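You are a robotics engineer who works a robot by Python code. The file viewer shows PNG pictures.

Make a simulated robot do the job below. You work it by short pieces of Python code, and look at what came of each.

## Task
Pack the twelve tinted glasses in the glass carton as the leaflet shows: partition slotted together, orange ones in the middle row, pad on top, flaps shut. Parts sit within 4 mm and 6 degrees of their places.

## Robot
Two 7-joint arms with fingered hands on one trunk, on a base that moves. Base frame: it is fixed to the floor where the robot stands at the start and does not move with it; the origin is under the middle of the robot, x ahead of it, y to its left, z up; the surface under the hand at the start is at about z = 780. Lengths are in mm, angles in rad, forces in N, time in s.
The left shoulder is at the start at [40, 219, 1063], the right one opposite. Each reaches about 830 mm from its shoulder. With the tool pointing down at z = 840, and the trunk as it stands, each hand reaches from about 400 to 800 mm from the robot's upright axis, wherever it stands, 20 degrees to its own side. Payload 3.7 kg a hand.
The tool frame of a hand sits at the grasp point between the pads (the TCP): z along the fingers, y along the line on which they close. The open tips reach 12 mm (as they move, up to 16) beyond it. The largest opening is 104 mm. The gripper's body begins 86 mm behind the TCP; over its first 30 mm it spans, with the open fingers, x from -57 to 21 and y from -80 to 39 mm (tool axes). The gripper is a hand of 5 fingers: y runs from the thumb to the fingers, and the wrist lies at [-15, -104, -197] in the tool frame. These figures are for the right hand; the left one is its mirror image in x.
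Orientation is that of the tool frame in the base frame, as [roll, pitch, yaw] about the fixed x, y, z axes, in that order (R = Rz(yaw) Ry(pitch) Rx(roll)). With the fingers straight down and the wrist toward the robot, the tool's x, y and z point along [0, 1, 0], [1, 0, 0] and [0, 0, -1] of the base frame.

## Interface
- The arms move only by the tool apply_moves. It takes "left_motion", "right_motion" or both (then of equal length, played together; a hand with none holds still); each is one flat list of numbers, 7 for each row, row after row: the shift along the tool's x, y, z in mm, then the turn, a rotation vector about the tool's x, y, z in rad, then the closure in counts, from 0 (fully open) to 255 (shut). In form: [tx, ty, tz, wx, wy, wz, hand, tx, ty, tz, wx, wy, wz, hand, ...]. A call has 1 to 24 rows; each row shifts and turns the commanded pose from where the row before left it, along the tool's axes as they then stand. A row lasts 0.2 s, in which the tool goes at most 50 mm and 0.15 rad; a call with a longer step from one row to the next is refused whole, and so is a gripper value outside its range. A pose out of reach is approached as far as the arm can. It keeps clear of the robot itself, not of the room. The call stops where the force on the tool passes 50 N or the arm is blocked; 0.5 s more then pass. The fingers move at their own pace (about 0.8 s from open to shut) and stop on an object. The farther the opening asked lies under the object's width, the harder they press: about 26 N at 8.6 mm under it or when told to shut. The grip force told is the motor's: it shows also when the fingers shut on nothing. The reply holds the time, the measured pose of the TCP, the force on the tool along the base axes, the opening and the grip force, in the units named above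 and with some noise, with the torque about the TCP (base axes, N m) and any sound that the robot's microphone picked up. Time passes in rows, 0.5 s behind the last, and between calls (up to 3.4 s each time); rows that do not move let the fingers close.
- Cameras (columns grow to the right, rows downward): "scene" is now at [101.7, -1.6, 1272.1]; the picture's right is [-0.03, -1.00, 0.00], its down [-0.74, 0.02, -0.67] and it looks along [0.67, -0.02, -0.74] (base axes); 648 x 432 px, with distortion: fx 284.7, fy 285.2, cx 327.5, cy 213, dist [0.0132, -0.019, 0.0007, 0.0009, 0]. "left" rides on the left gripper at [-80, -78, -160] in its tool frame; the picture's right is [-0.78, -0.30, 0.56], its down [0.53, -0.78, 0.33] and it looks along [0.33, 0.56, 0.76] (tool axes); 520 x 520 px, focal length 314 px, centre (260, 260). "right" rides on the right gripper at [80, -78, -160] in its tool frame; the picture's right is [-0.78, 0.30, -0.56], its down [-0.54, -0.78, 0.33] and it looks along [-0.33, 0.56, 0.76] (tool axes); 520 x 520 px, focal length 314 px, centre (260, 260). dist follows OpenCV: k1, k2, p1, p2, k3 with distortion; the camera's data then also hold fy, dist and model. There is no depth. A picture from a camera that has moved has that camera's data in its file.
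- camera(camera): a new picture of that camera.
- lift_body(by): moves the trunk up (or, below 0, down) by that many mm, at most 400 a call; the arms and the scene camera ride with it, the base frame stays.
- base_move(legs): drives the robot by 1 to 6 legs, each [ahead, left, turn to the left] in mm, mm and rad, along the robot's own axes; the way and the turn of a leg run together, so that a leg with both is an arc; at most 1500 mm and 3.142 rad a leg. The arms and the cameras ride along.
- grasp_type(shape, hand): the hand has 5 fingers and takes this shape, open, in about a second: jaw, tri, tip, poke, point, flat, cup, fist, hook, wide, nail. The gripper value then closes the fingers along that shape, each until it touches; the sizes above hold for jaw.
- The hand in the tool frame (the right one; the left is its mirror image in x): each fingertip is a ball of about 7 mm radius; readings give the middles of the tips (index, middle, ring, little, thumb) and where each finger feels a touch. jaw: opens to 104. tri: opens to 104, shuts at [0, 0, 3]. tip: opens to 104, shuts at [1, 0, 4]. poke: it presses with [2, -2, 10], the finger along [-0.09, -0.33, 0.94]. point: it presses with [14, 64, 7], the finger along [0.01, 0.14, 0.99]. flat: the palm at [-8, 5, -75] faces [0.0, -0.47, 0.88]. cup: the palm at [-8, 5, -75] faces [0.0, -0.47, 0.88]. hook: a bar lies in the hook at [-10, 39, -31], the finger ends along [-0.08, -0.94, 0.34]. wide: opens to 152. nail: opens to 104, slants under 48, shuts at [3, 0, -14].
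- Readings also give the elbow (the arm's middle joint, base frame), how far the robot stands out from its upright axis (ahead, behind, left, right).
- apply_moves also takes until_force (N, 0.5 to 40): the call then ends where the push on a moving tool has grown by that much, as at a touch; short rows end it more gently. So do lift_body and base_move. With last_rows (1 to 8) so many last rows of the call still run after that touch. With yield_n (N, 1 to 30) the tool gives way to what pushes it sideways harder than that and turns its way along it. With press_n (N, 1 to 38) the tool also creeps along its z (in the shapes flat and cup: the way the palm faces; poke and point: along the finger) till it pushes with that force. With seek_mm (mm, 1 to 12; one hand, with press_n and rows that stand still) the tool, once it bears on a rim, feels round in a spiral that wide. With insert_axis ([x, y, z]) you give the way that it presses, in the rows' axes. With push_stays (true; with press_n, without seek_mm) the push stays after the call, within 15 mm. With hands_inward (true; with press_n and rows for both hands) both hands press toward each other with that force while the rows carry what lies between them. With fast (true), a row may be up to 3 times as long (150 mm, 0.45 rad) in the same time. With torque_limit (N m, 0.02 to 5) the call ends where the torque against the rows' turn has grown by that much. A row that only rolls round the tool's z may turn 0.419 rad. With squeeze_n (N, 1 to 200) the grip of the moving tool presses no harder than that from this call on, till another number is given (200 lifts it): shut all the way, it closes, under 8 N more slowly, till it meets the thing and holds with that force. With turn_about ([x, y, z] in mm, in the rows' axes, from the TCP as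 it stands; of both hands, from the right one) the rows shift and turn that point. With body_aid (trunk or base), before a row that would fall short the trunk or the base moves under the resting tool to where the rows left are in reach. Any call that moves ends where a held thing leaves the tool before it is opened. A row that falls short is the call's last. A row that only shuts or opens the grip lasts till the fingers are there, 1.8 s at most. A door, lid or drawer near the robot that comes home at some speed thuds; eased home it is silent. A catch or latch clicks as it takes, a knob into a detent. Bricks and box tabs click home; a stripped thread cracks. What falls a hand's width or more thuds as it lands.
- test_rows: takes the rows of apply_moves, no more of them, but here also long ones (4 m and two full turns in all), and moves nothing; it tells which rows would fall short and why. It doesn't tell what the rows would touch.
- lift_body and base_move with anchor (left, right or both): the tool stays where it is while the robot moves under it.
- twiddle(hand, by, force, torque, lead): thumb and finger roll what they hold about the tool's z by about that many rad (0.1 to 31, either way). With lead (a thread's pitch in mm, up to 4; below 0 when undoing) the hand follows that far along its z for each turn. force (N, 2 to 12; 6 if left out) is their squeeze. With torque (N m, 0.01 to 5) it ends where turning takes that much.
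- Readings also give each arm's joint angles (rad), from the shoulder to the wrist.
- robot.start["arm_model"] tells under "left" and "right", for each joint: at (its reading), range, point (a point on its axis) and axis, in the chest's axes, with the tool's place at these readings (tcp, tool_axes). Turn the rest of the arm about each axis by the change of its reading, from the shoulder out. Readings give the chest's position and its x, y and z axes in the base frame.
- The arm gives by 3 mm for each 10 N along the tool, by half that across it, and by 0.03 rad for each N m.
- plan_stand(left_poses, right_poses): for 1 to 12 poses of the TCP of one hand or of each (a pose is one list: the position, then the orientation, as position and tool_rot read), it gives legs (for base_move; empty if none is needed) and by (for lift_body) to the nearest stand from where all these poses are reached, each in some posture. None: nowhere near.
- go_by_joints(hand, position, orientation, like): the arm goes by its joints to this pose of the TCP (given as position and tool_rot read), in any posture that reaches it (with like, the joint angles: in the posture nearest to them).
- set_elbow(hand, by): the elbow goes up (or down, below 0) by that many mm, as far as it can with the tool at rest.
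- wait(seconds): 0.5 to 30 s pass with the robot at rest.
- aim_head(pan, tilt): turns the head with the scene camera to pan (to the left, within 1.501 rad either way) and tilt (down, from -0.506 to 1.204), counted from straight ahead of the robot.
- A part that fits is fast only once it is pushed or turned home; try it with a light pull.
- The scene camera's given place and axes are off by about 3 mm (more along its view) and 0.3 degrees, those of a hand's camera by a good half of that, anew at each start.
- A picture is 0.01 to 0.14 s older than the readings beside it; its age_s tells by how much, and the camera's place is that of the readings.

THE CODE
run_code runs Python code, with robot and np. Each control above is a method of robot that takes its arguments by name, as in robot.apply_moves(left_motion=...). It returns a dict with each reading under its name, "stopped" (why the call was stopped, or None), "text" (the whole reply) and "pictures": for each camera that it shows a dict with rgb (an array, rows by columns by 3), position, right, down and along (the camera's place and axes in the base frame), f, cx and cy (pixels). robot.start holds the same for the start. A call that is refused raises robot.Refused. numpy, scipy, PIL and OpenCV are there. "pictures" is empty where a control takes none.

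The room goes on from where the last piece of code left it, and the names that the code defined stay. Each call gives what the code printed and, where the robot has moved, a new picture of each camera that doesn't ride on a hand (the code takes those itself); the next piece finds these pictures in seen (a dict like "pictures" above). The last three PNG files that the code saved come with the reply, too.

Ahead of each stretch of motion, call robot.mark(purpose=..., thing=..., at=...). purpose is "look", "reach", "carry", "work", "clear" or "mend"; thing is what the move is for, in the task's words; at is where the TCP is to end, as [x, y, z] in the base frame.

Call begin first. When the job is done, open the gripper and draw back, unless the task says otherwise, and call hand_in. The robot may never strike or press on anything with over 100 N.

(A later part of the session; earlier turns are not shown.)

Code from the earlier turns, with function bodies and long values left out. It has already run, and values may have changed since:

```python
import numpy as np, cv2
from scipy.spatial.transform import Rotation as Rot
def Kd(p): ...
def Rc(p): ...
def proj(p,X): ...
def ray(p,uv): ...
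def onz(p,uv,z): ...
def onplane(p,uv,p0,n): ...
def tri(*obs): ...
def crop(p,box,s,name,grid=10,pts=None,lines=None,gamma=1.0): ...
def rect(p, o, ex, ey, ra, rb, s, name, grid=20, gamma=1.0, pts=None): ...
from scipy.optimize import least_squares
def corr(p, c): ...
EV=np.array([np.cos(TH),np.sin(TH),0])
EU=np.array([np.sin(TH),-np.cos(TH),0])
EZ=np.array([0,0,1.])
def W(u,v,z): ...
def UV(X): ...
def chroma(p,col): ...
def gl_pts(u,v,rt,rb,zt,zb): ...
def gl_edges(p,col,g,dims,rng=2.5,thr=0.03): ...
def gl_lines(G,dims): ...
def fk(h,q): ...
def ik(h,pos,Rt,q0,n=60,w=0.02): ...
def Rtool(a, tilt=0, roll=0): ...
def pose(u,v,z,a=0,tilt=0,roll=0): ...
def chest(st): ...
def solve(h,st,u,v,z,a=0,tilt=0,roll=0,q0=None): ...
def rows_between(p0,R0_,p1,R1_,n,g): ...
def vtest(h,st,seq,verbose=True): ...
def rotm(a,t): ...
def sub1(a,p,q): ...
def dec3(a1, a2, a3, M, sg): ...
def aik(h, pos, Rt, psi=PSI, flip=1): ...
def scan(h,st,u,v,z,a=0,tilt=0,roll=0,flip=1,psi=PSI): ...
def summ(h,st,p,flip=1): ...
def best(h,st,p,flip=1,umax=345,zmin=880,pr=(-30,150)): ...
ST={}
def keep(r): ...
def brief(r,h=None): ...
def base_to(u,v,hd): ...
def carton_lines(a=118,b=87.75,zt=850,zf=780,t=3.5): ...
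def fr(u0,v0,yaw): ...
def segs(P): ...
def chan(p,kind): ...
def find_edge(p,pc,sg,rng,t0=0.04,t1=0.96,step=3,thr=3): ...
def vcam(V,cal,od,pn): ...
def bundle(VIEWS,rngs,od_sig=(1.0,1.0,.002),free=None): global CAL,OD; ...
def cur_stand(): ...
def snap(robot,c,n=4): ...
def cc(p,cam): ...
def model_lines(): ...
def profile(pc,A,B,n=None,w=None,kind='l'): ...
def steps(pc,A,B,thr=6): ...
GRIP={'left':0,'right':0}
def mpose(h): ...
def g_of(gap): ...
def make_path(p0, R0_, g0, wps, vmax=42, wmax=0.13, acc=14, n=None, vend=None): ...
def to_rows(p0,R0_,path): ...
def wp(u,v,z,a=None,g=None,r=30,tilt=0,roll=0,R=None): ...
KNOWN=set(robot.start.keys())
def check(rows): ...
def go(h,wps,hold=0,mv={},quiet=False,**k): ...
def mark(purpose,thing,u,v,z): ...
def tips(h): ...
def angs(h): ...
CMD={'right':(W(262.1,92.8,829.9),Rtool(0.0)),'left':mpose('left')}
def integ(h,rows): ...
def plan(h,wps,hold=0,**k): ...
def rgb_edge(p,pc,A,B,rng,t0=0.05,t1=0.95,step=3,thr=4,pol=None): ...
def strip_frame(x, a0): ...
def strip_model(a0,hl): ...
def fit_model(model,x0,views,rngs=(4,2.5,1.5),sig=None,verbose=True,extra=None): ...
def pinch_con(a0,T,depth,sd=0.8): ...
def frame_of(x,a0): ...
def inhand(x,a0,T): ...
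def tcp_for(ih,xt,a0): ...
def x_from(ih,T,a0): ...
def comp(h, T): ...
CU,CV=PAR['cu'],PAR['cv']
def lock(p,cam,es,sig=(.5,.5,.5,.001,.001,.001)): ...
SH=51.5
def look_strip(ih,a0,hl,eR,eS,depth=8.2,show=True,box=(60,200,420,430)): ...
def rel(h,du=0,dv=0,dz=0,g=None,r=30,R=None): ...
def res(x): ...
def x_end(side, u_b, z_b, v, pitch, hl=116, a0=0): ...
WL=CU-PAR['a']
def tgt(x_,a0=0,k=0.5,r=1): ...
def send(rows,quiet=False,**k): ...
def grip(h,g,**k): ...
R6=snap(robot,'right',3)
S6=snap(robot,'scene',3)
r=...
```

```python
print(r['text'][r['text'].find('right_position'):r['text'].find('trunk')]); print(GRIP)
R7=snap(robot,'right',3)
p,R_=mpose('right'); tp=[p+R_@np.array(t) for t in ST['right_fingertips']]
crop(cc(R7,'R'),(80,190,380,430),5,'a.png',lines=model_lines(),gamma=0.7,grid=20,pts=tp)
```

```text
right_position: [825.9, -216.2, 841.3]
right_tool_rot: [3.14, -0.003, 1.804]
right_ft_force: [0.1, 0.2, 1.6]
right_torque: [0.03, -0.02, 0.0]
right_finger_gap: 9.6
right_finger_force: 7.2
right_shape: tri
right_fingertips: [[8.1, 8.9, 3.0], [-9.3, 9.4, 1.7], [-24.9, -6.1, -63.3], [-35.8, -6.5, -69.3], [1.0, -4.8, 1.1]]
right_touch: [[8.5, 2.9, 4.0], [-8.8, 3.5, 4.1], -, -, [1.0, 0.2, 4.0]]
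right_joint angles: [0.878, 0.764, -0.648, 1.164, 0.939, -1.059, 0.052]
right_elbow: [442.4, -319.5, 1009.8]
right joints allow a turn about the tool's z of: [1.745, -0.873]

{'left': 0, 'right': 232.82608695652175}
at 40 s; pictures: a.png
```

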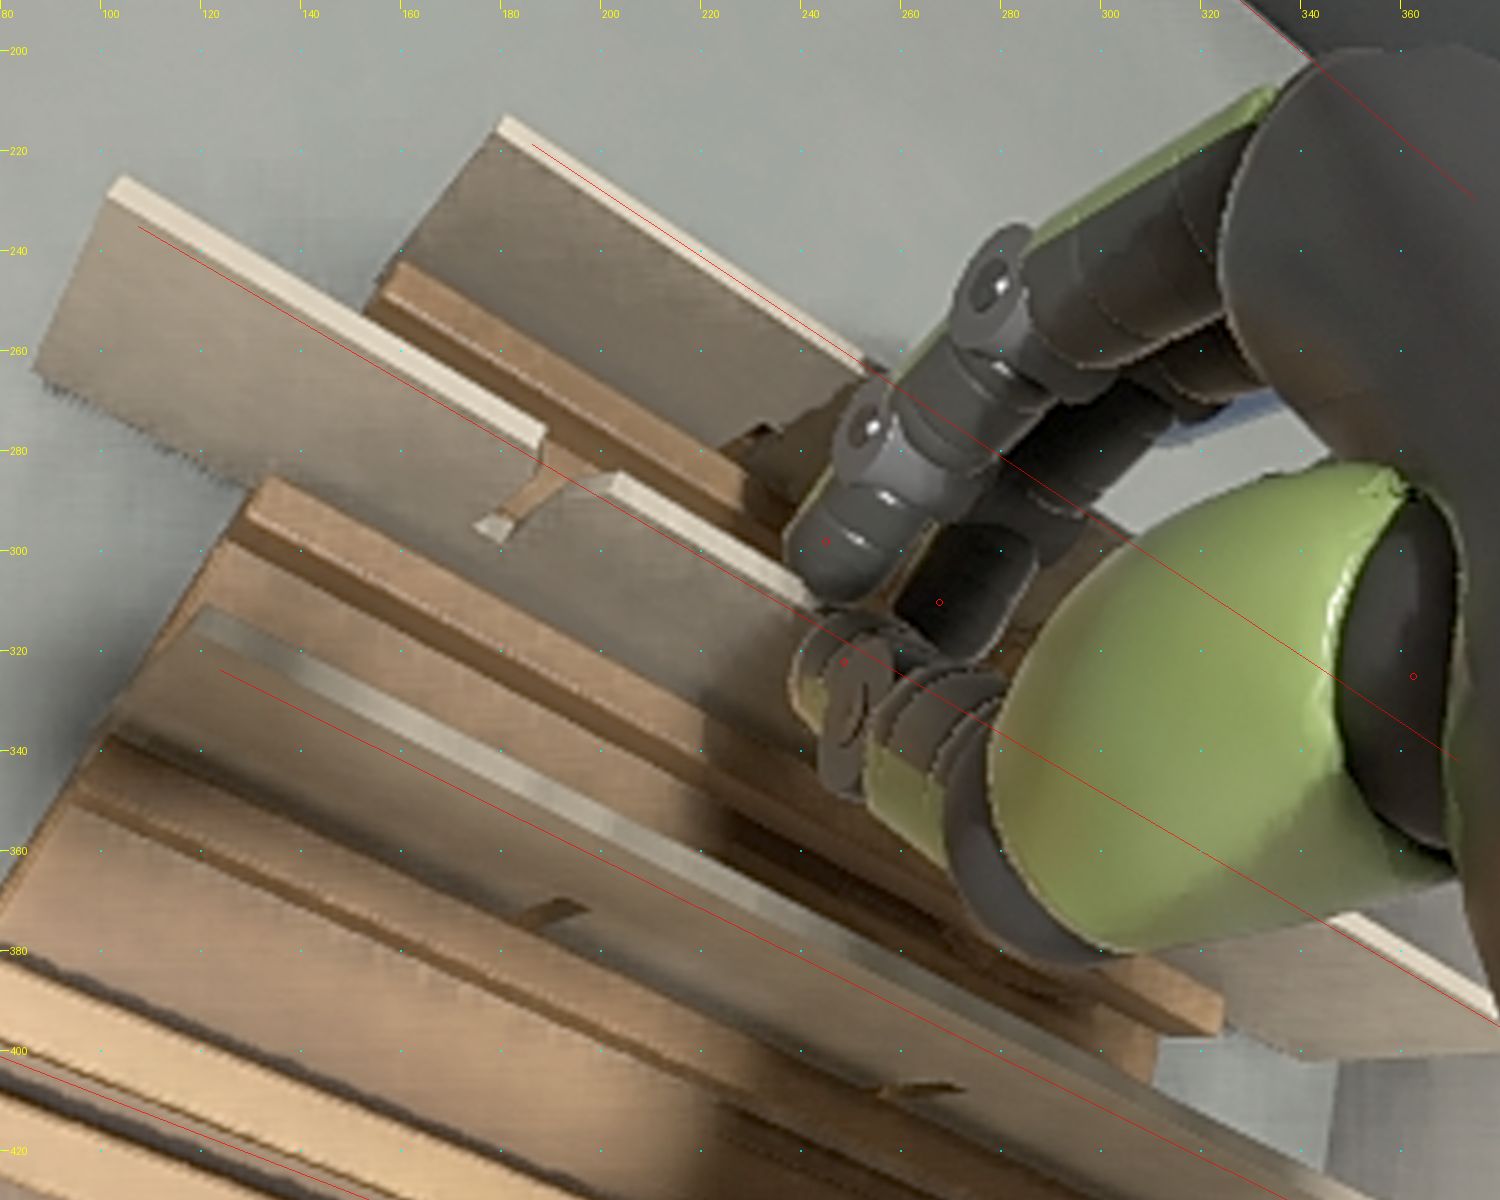

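```python
mark('mend','long partition strip',266,164,831)
r=grip('right',g_of(12.5)); print(ST['right_fingertips'])
if 'right_touch' not in r:
    r=go('right',[rel('right',0,-0.3,-10.3)],vmax=5,acc=4,mv=dict(until_force=5)); print(ST['right_fingertips'])
```

```text
stopped:  | t 41.3
  right uv [264.3  163.62 841.9 ] err [-3.7  -0.18  0.6 ] mrad [-0.59  1.    4.58] F [ 0.46  0.61 -0.3 ] gap 11.8 ff 0.1 elb [ 276. -233. 1010.]
  >> left_mean force: [0.15, -0.26, -0.23] | right_mean force: [-0.05, -0.07, 1.03] | right_touch: [-, -, -, -, [1.3, 0.9, 2.2]]
[[9.0, 9.7, 4.1], [-8.4, 10.3, 1.9], [-24.9, -6.1, -63.3], [-37.5, -6.0, -68.9], [0.7, -6.2, 1.0]]
at 41 s; pictures: scene
```

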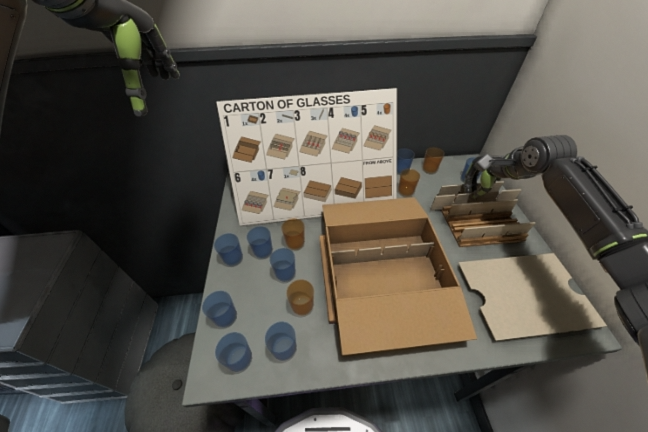

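```python
r=grip('right',g_of(20)); print(ST['right_fingertips'])
```

```text
stopped:  | t 42.6
  right uv [265.6  164.75 841.9 ] err [-2.4   0.95  0.6 ] mrad [0.59 1.   4.58] F [-0.56  0.65  0.7 ] gap 18.7 ff 0.1 elb [ 276. -233. 1010.]
  >> left_mean force: [-0.18, -0.03, -0.14] | right_mean force: [0.08, -0.13, -0.03]
[[8.8, 17.1, 4.2], [-8.0, 16.7, 3.9], [-25.0, -6.4, -56.4], [-35.9, -7.9, -62.6], [0.1, -18.5, 3.3]]
at 43 s; pictures: scene
```

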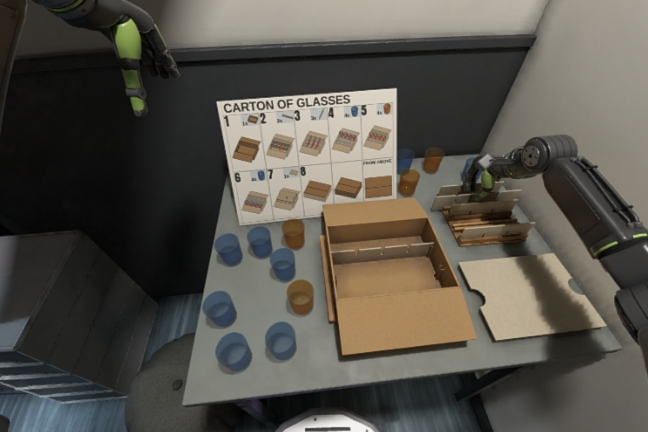

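```python
r=grip('right',g_of(13),quiet=True); print(ST['right_fingertips'],r.get('right_touch'))
if 'right_touch' not in r:
    r=go('right',[rel('right',0,-0.3,-10.3)],vmax=5,acc=4,mv=dict(until_force=5)); print(ST['right_fingertips'])
    if not r['stopped']:
        r=grip('right',255,squeeze_n=22); print(ST['right_fingertips'])
Tp=mpose('right'); R7=snap(robot,'right',3)
crop(cc(R7,'R'),(0,150,400,480),4,'a.png',lines=model_lines(),gamma=0.8,grid=20)
```

```text
[[8.9, 10.0, 1.7], [-8.8, 10.1, 3.0], [-24.7, -7.6, -57.7], [-36.4, -7.6, -63.8], [0.2, -5.5, -0.8]] [None, [-9.1, 3.9, 2.8], None, None, [0.5, 0.5, 3.0]]
at 44 s; pictures: scene, a.png
```

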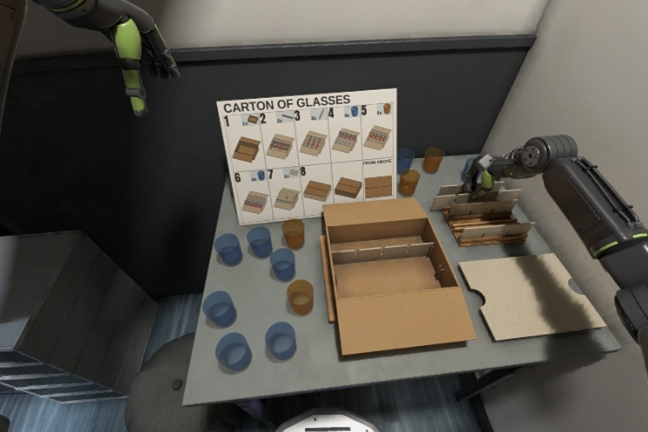

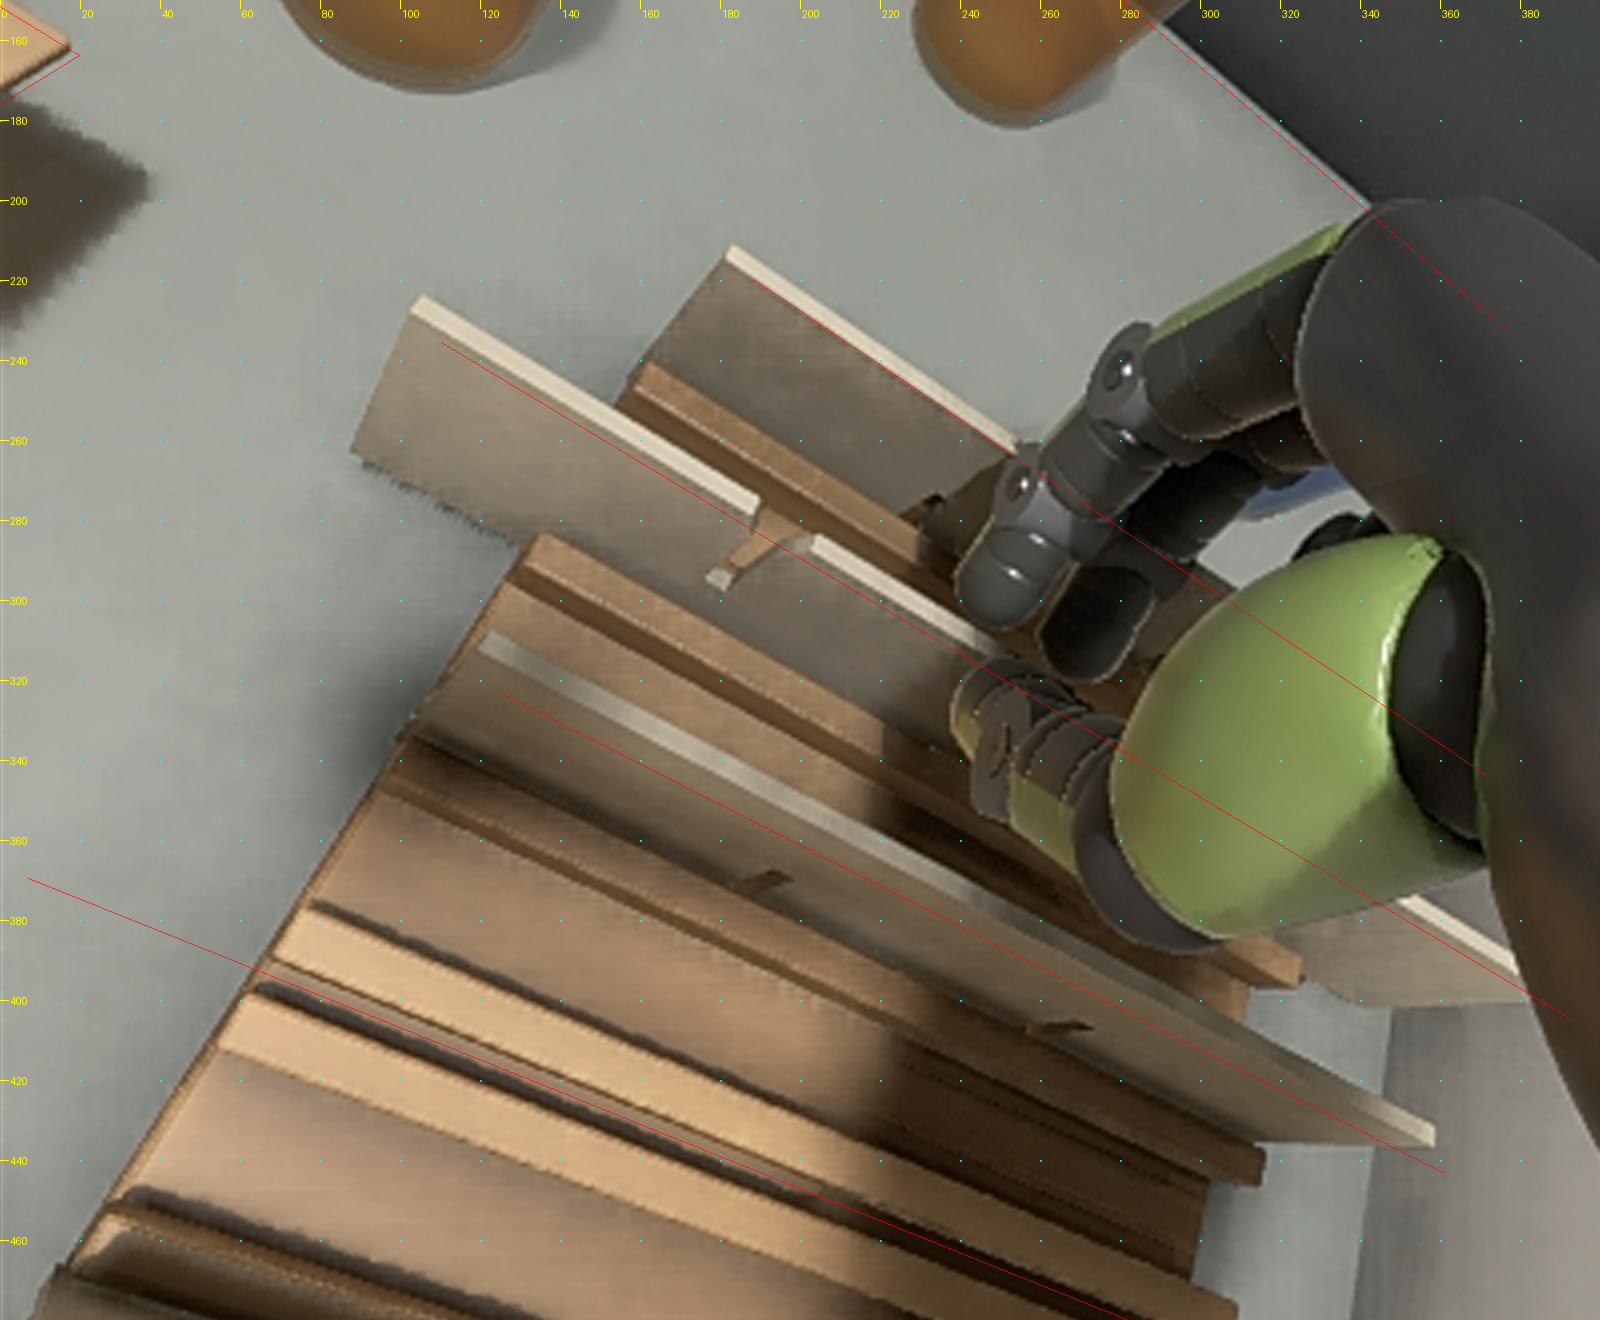

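```python
r=grip('right',g_of(17),quiet=True); print(ST['right_fingertips'],r.get('right_touch'))
if 'right_touch' not in r:
    r=go('right',[rel('right',0,-1.0,-9.3)],vmax=4,acc=3,mv=dict(until_force=5)); print(ST['right_fingertips'])
    if not r['stopped']:
        r=grip('right',255,squeeze_n=22); print(ST['right_fingertips'])
Tp=mpose('right'); R7=snap(robot,'right',3)
crop(cc(R7,'R'),(0,150,400,480),4,'a.png',lines=model_lines(),gamma=0.8,grid=20)
```

```text
[[8.8, 14.3, 3.9], [-9.2, 15.0, 4.8], [-25.3, -7.2, -56.5], [-36.1, -8.1, -63.3], [0.4, -15.2, 3.2]] None
stopped:  | t 45.7
  right uv [267.03 162.56 832.7 ] err [-0.97 -0.24  0.7 ] mrad [0.59 1.   4.58] F [-0.36 -0.22  0.9 ] gap 15.9 ff 0.0 elb [ 275. -235. 1008.]
[[8.8, 14.3, 3.9], [-9.2, 15.0, 4.8], [-25.2, -7.3, -54.6], [-36.4, -8.4, -61.6], [0.2, -17.1, 3.1]]
stopped:  | t 46.8
  right uv [266.85 162.7  832.9 ] err [-1.15 -0.1   0.9 ] mrad [0.59 1.   4.58] F [-0.41 -0.42  0.4 ] gap 0.2 ff 22.0 elb [ 275. -235. 1008.]
  >> left_mean force: [0.06, 0.1, 0.26] | right_mean force: [0.04, 0.23, 0.13] | right_touch: [[9.3, 1.8, 4.1], [-7.8, 2.9, 2.5], -, -, [0.6, -0.3, 3.2]]
[[8.5, 7.1, 4.7], [-7.9, 7.1, 2.6], [-25.2, -7.5, -56.6], [-35.8, -8.0, -63.4], [-0.7, -6.0, 3.1]]
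at 47 s; pictures: scene, a.png
```

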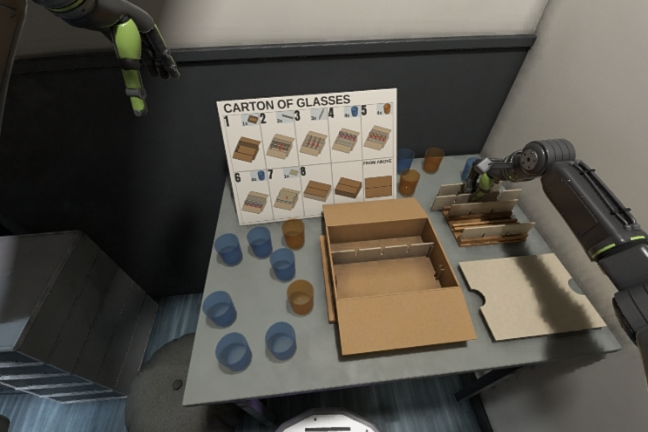

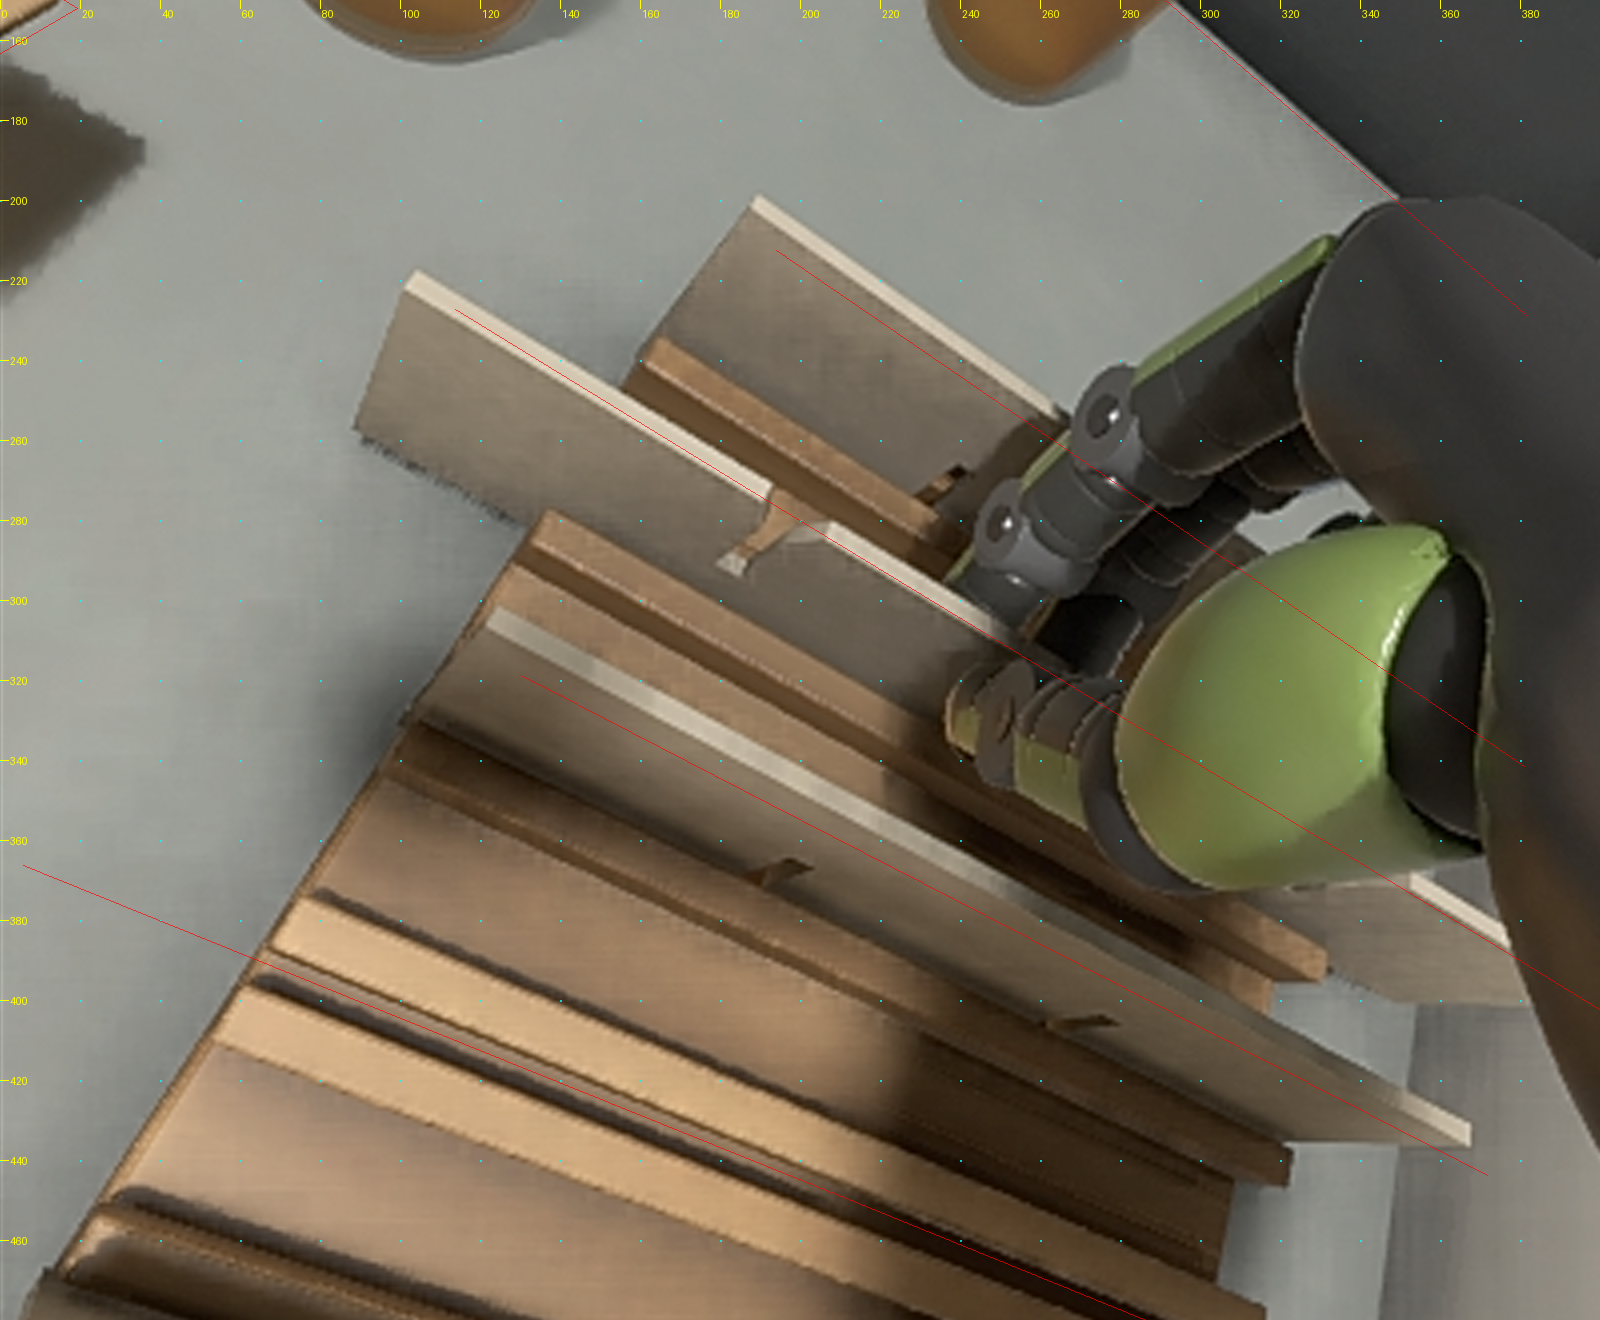

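```python
ih=inhand([281.8,163.3,838.2,0.5,-2.5,0],0,Tp); DEP=5.4
xt=x_end(-1,WL+3,860,CV-29.6,-2.2); Tt=tcp_for(ih,xt,0); print(UV(Tt[0]))
mark('carry','long partition strip',-19,-33.4,828)
u_,v_,z_=UV(Tt[0])
r=go('right',[rel('right',0,0,85,r=30),dict(p=W(u_+70,v_+10,926),R=Tt[1],r=60),dict(p=Tt[0])],hold=3,vend=8)
eRf=('rimF:.02:.4 rimR:.04:.3 rimL:.04:.28 rimL:.6:.98 flR:.04:.35 ff:.02:.55 ffL','tn:.02:.2 tn:.28:.36 tn:.8:.86 tf:.8:.86 tf:.02:.2 tf:.28:.36 bn:.02:.38 bn:.7:.9 ln le:.2:.8 rn:.5:.95')
eSf=('ffL nf nfR nfL pL1 tF:.04:.7 tL','bn:.02:.6 ln:.2:.9 tn:.02:.2 tf:.05:.2')
x,T,cR,cS=look_strip(ih,0,115.9,eRf,eSf,depth=DEP)
```

```text
[-18.26 -33.61 910.03]
stopped:  | t 51.4
  right uv [-19.   -35.44 912.2 ] err [-0.74 -1.84  2.17] mrad [-4.79 -0.76  0.5 ] F [ 0.   0.  -0.3] gap 0.2 ff 22.0 elb [ 232. -227.  969.]
  >> left_mean force: [0.04, 0.05, 0.02] | right_mean force: [0.06, 0.08, -0.07] | right_touch: [[6.5, 0.2, 2.9], [-7.1, 1.8, 3.2], -, -, [-1.8, -2.0, 3.2]]
lock R [-0.18 -0.05  0.36] [-2.31  0.48  1.57]  rimF:0.1 rimR:-0.1 rimL:0.2 rimL:-0.1 flR:-0.1 ff:0.2 ffL:0.1
lock S [ 0.25 -0.17 -0.15] [0.12 0.06 0.44]  ffL:0.3 nf:0.2 nfR:-0.1 nfL:-0.0 pL1:-0.2 tF:-0.2 tL:-0.1
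pred [ -4.27 -35.17 918.1    0.04  -0.27  -2.24  51.5  115.9 ]
 tn:-0.3(2) tn:0.0(3) bn:-0.1(4) bn:-0.0(5) ln:-0.0(8) le:0.0(3) bn:-0.1(4) tn:-0.1(2) [0.66 0.68]
fit [ -2.88 -34.48 916.95   1.72  -3.28   0.44  51.57 115.89] sd [0.31 0.33 0.58 0.12 0.32 0.2  0.49 0.3 ]
  end [-118.72  -37.95  917.84] [-119.03  -40.92  866.35]
  end [112.96 -31.01 916.06] [112.65 -33.97 864.58]
at 51 s; pictures: scene, a.png, b.png
```

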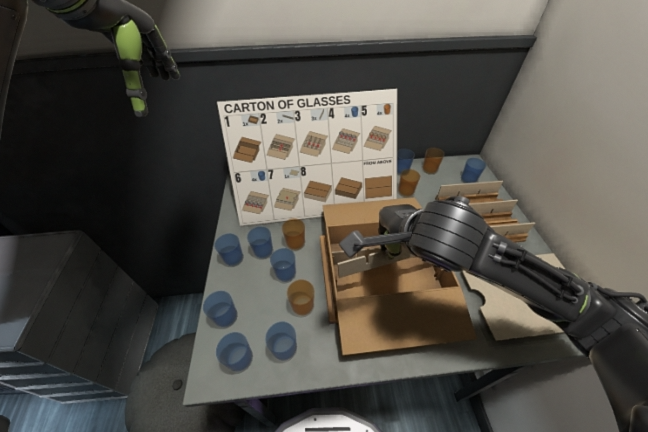

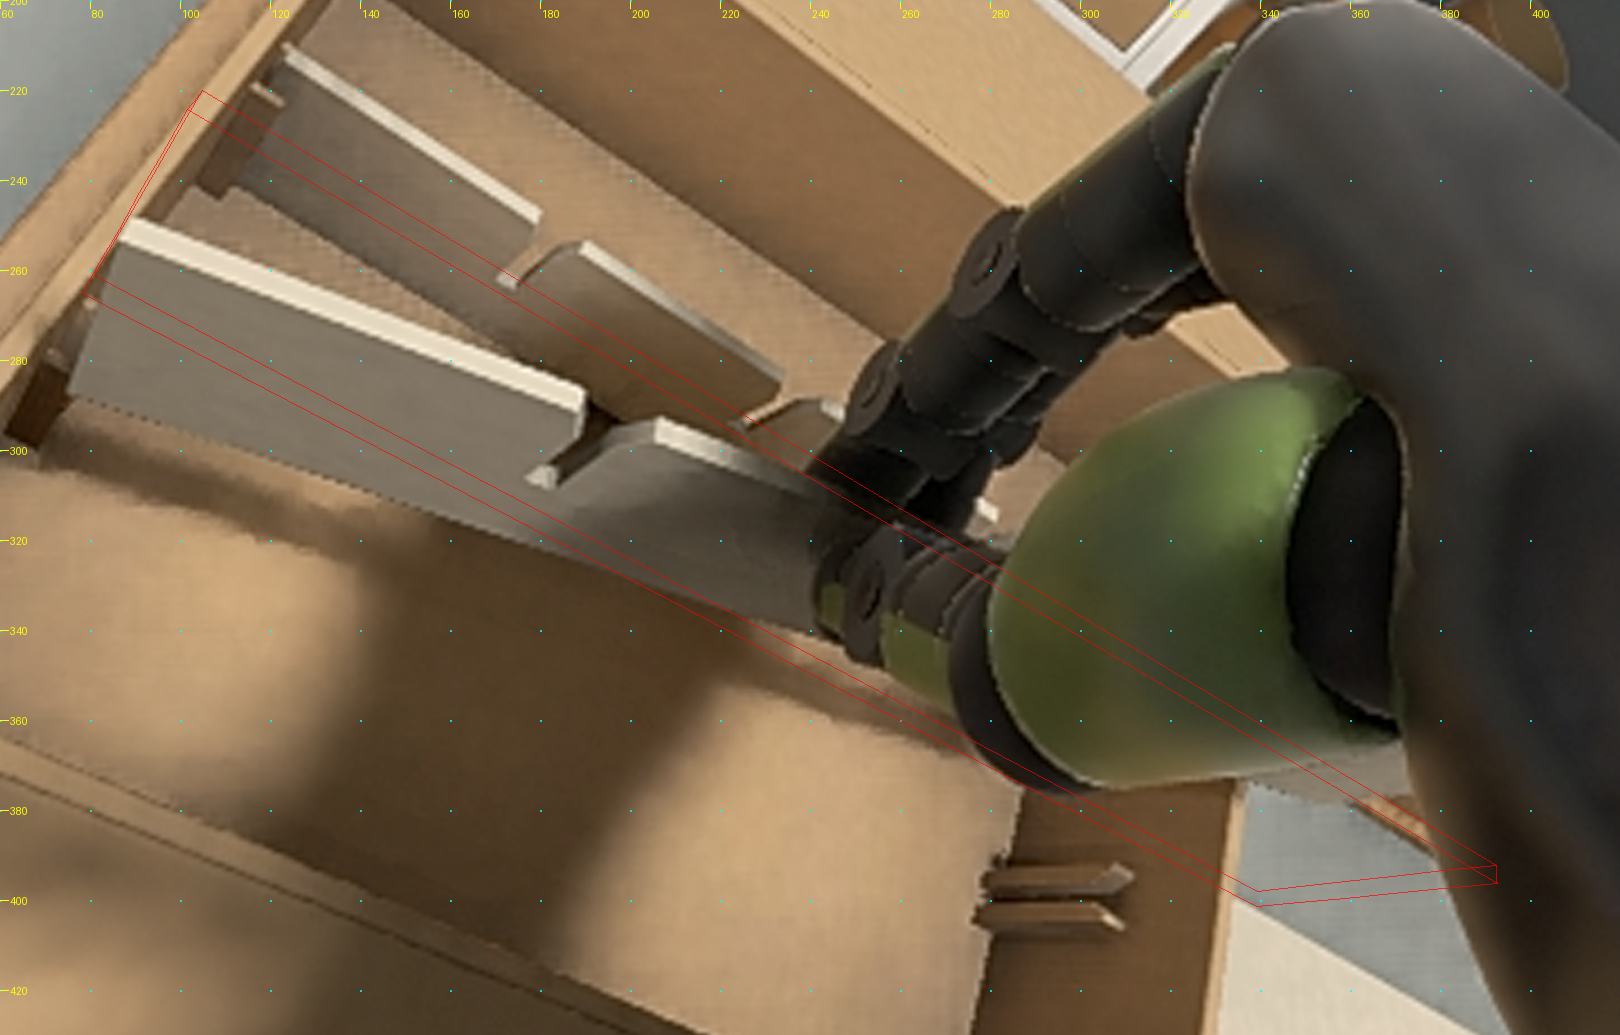

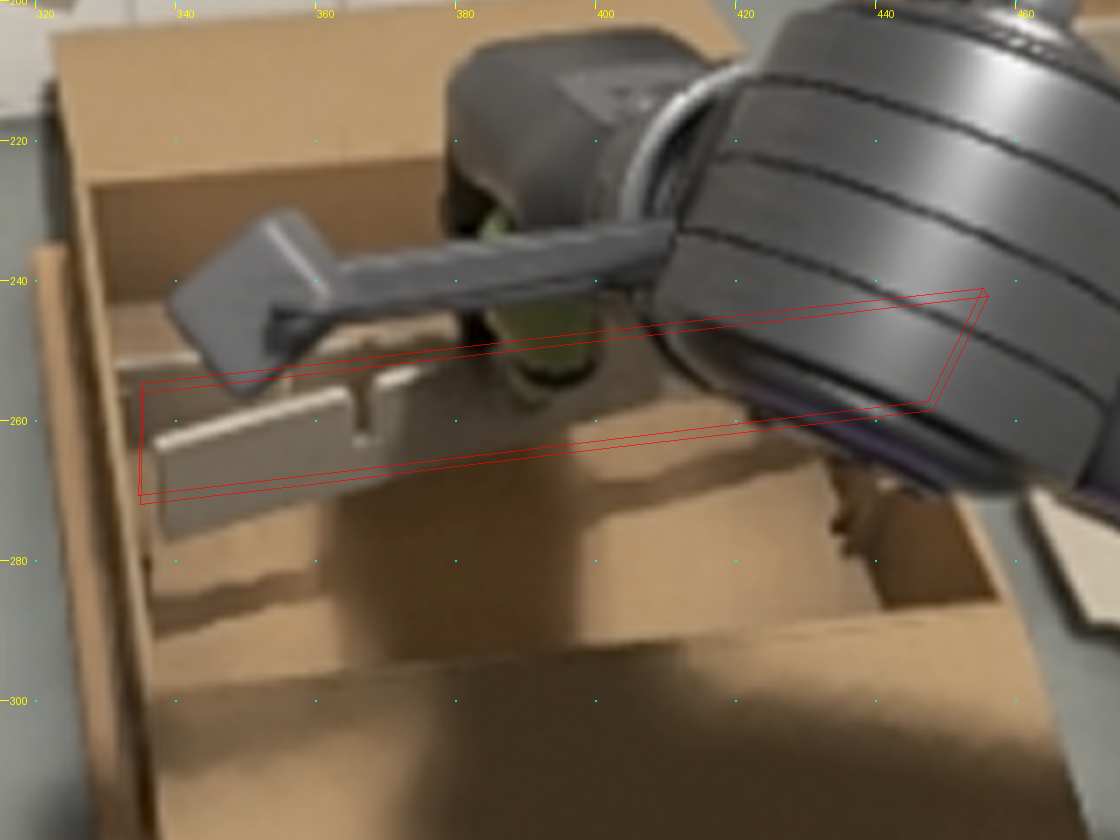

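```python
print(ST['right_fingertips'])
m=strip_model(0,115.9)
def seed(a0,hl,T,dep,obs,x0):
    def res(x):
        F=strip_frame(x,a0); r=[]
        for pc,pt,uv in obs: r+=list((proj(pc,F(*pt))[0]-uv)/0.7)
        return np.r_[r,pinch_con(a0,T,dep)(x)]
    s=least_squares(res,x0); print('seed',s.x,s.fun); return s.x
x0=seed(0,115.9,T,DEP,[(cR,(-116,-1.5,0),(86,252.7)),(cR,(-116,-1.5,-SH),(75,287.3)),(cR,(-59.3+4.7,-1.5,0),(205.3,297.7)),(cR,(-59.3-4.7,-1.5,0),(187.5,291)),(cS,(-116,0,0),(337,263.5)),(cS,(-116,-1.5,-SH),(338.5,277.5))],[-3,-35,917,8,0,-2])
def fit_strip(x0,a0,hl,T,dep,cR,eR,cS,eS,rngs=(2.5,1.2),box=(60,200,420,430)):
    m=strip_model(a0,hl)
    x=fit_model(m,np.r_[x0[:6],SH,hl],[(cR,cR,eR),(cS,cS,eS)],rngs=rngs,sig=[5,5,5,5,5,5,0.3,0.2],extra=pinch_con(a0,T,dep))
    F=strip_frame(x,a0)
    for l in(-x[7],x[7]): print('  end',UV(F(l,0,0)),UV(F(l,0,-x[6])))
    D=m(x); crop(cR,box,4.5,'a.png',lines=[v[:2] for v in D.values()],gamma=0.8,grid=20)
    crop(cS,(315,200,475,320),6,'b.png',lines=[v[:2] for v in D.values()],gamma=0.8,grid=20)
    return x
x=fit_strip(x0,0,115.9,T,DEP,cR,'tn:.02:.2 tn:.28:.36 tf:.02:.2 tf:.28:.36 bn:.02:.38 ln le:.2:.8 rn:.3:.8',cS,'bn:.02:.6 ln:.2:.9 tn:.02:.2 tf:.05:.2')
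```

```text
[[7.3, 4.2, 3.7], [-6.1, 6.1, 4.0], [-25.7, -4.4, -65.5], [-37.2, -5.7, -70.4], [-1.6, -5.7, 2.8]]
seed [ -2.84 -32.58 918.9    9.37  -0.18  -3.73] [ 0.19  0.2  -0.01 -0.29 -1.49 -0.74  1.35  0.36  0.2   0.22 -0.02  0.84  0.28 -0.26]
 tn:0.1(20) tn:0.0(8) tf:-0.0(20) tf:0.2(6) bn:0.0(30) ln:0.0(9) le:0.0(3) rn:0.1(4) bn:0.4(19) ln:-0.5(3) tn:0.1(7) tf:0.6(6) [ 1.22 -1.23]
fit [ -2.6  -32.99 919.62   9.43  -0.17  -3.5   51.35 115.99] sd [0.2  0.21 0.5  0.07 0.18 0.15 0.29 0.19]
  end [-116.81  -51.97  912.53] [-113.69  -51.6   861.28]
  end [111.61 -14.02 926.7 ] [114.73 -13.66 875.45]
at 51 s; pictures: a.png, b.png
```

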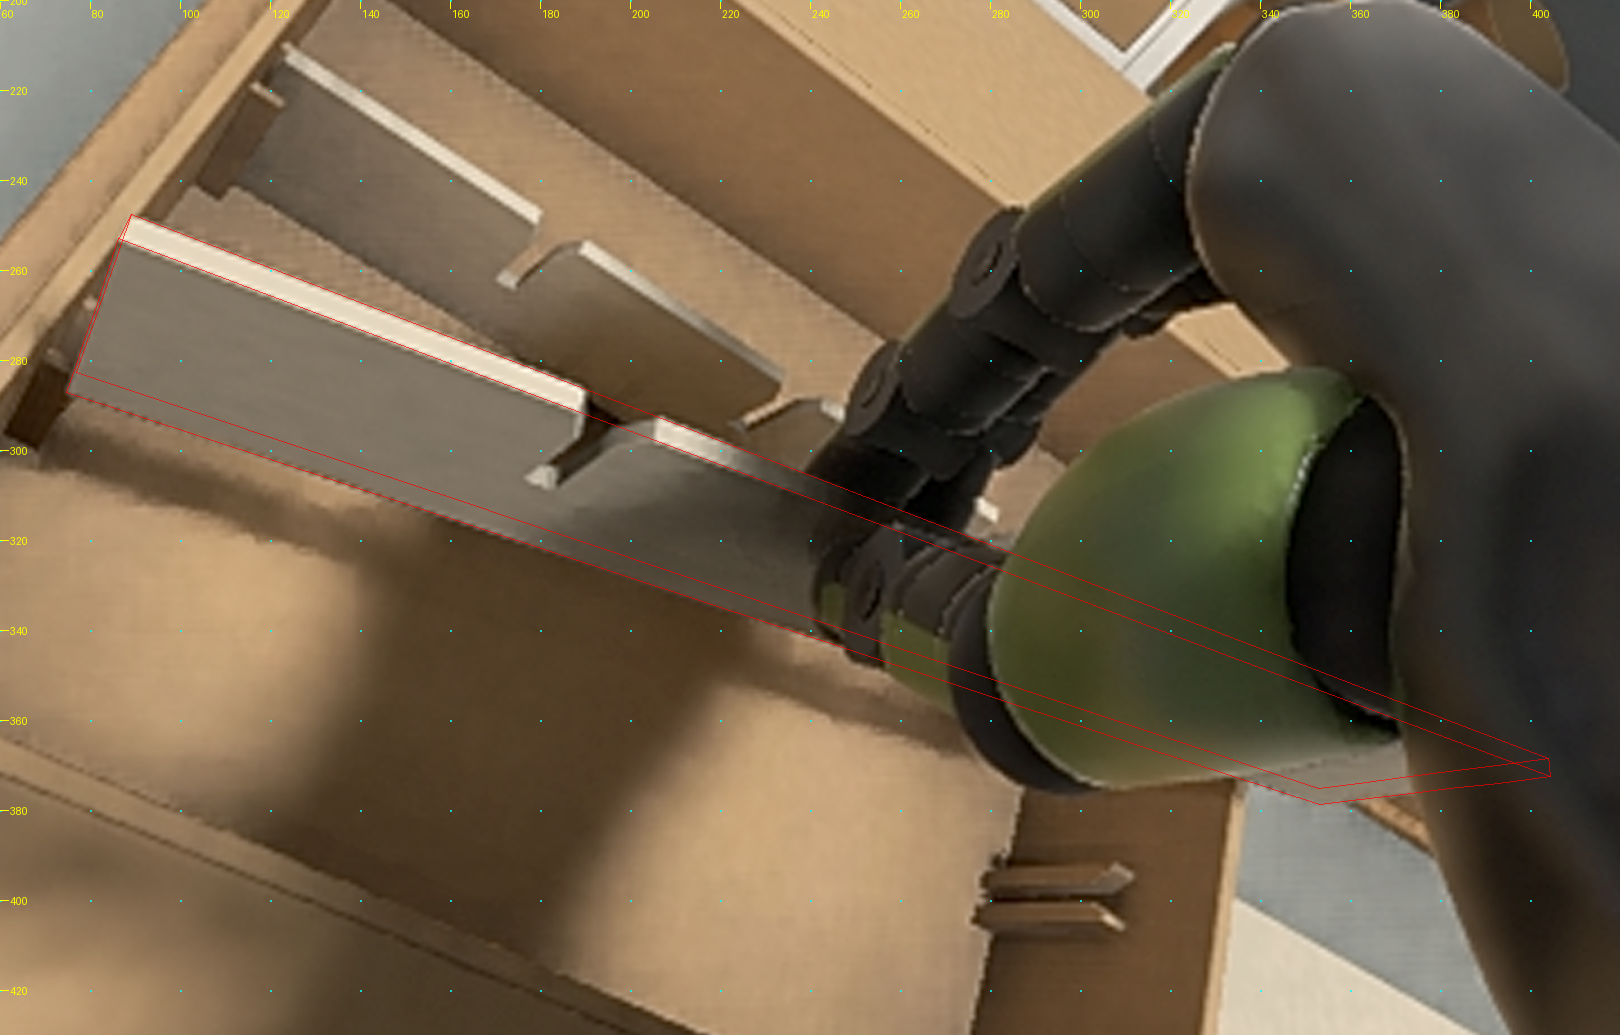

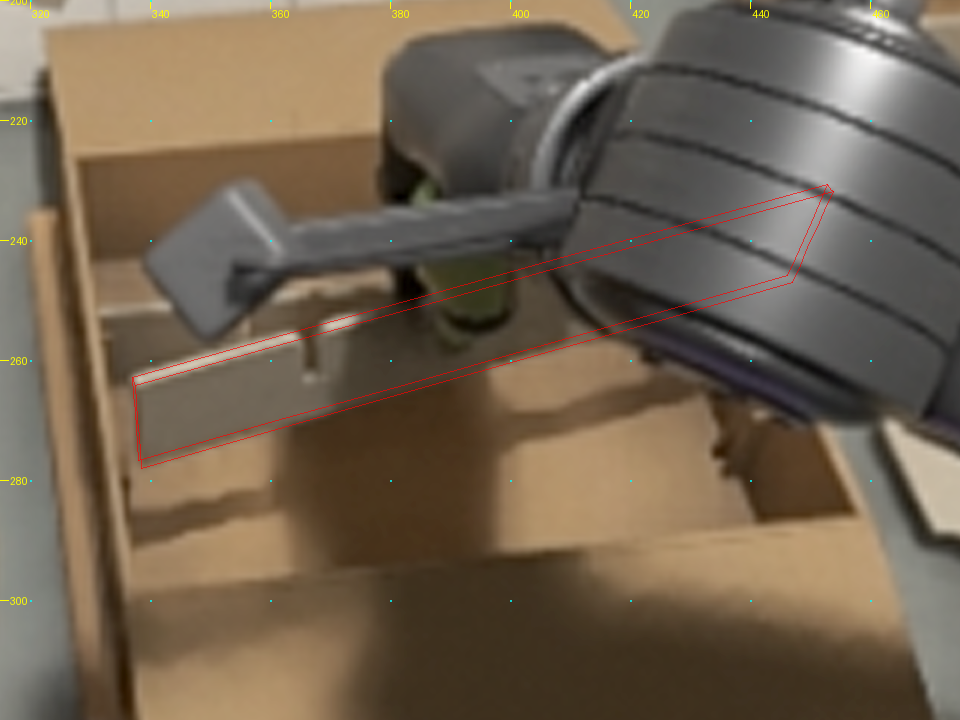

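```python
ih=inhand(x,0,T); VF=CV-29.6
r=go('right',[tgt([CU,VF,861+SH,9.4,0,0],k=0,r=3),tgt([CU,VF,847+SH,9.4,0,0],k=0,r=3),tgt([CU,VF,832+SH,0,0,0],k=0)],vmax=6,wmax=0.035,acc=3,hold=2)
def look_strip(ih,a0,hl,eR,eS,depth,box=(60,200,420,430),rngs=(5,4,3,2,1.2)):
    T=mpose('right'); Rr=snap(robot,'right',3); Ss=snap(robot,'scene',3)
    cR=lock(Rr,'R',eR[0]); cS=lock(Ss,'S',eS[0]); x0=x_from(ih,T,a0); print('pred',x0)
    return fit_strip(x0,a0,hl,T,depth,cR,eR[1],cS,eS[1],rngs,box),T,cR,cS
eRf=('rimF:.02:.4 rimR:.04:.3 rimL:.04:.28 rimL:.6:.98 flR:.04:.3 ff:.02:.55 ffL','tn:.02:.2 tn:.28:.36 tf:.02:.2 tf:.28:.36 bn:.06:.38 le:.2:.8 rn:.6:.9 bn:.93:.99')
x,T,cR,cS=look_strip(ih,0,115.9,eRf,eSf,DEP)
```

```text
stopped:  | t 54.2
  right uv [-18.93 -32.99 879.8 ] err [1.71 0.08 2.69] mrad [-3.46  1.85  8.56] F [ 4.72 -1.34  1.9 ] gap 0.2 ff 22.1 elb [ 226. -244.  943.]
  >> left_mean force: [0.31, -0.23, 0.0] | right_mean force: [0.05, -2.88, 0.58] | right_touch: [[6.7, -1.2, 3.5], [-8.9, 3.1, 3.7], -, -, [-0.6, -2.1, 3.7]]
lock R [ 0.12 -0.93  0.59] [ 1.2  -0.34  1.35]  rimF:0.1 rimR:-0.1 rimL:0.1 rimL:-0.1 flR:0.0 ff:0.0 ffL:-0.1
lock S [ 0.61 -0.18 -0.18] [ 0.14 -0.11  0.12]  ffL:0.2 nf:0.2 nfR:-0.2 nfL:0.3 pL1:-0.3 tF:-0.2 tL:-0.2
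pred [ -1.91 -33.11 886.16   0.49  -0.2    0.11]
 tn:-0.0(19) tn:0.1(7) tf:0.1(19) tf:0.1(7) bn:-0.1(30) rn:-0.0(5) bn:0.3(17) tn:0.3(6) tf:0.4(5) [1.76 0.45]
fit [ -4.68 -32.18 883.76   4.17  -2.27   4.59  51.48 115.9 ] sd [3.38 0.47 0.82 0.3  0.2  0.69 0.29 0.2 ]
  end [-119.9   -40.59  893.04] [-123.85  -42.92  841.76]
  end [110.54 -23.78 874.48] [106.58 -26.11 823.21]
at 54 s; pictures: scene, a.png, b.png
```

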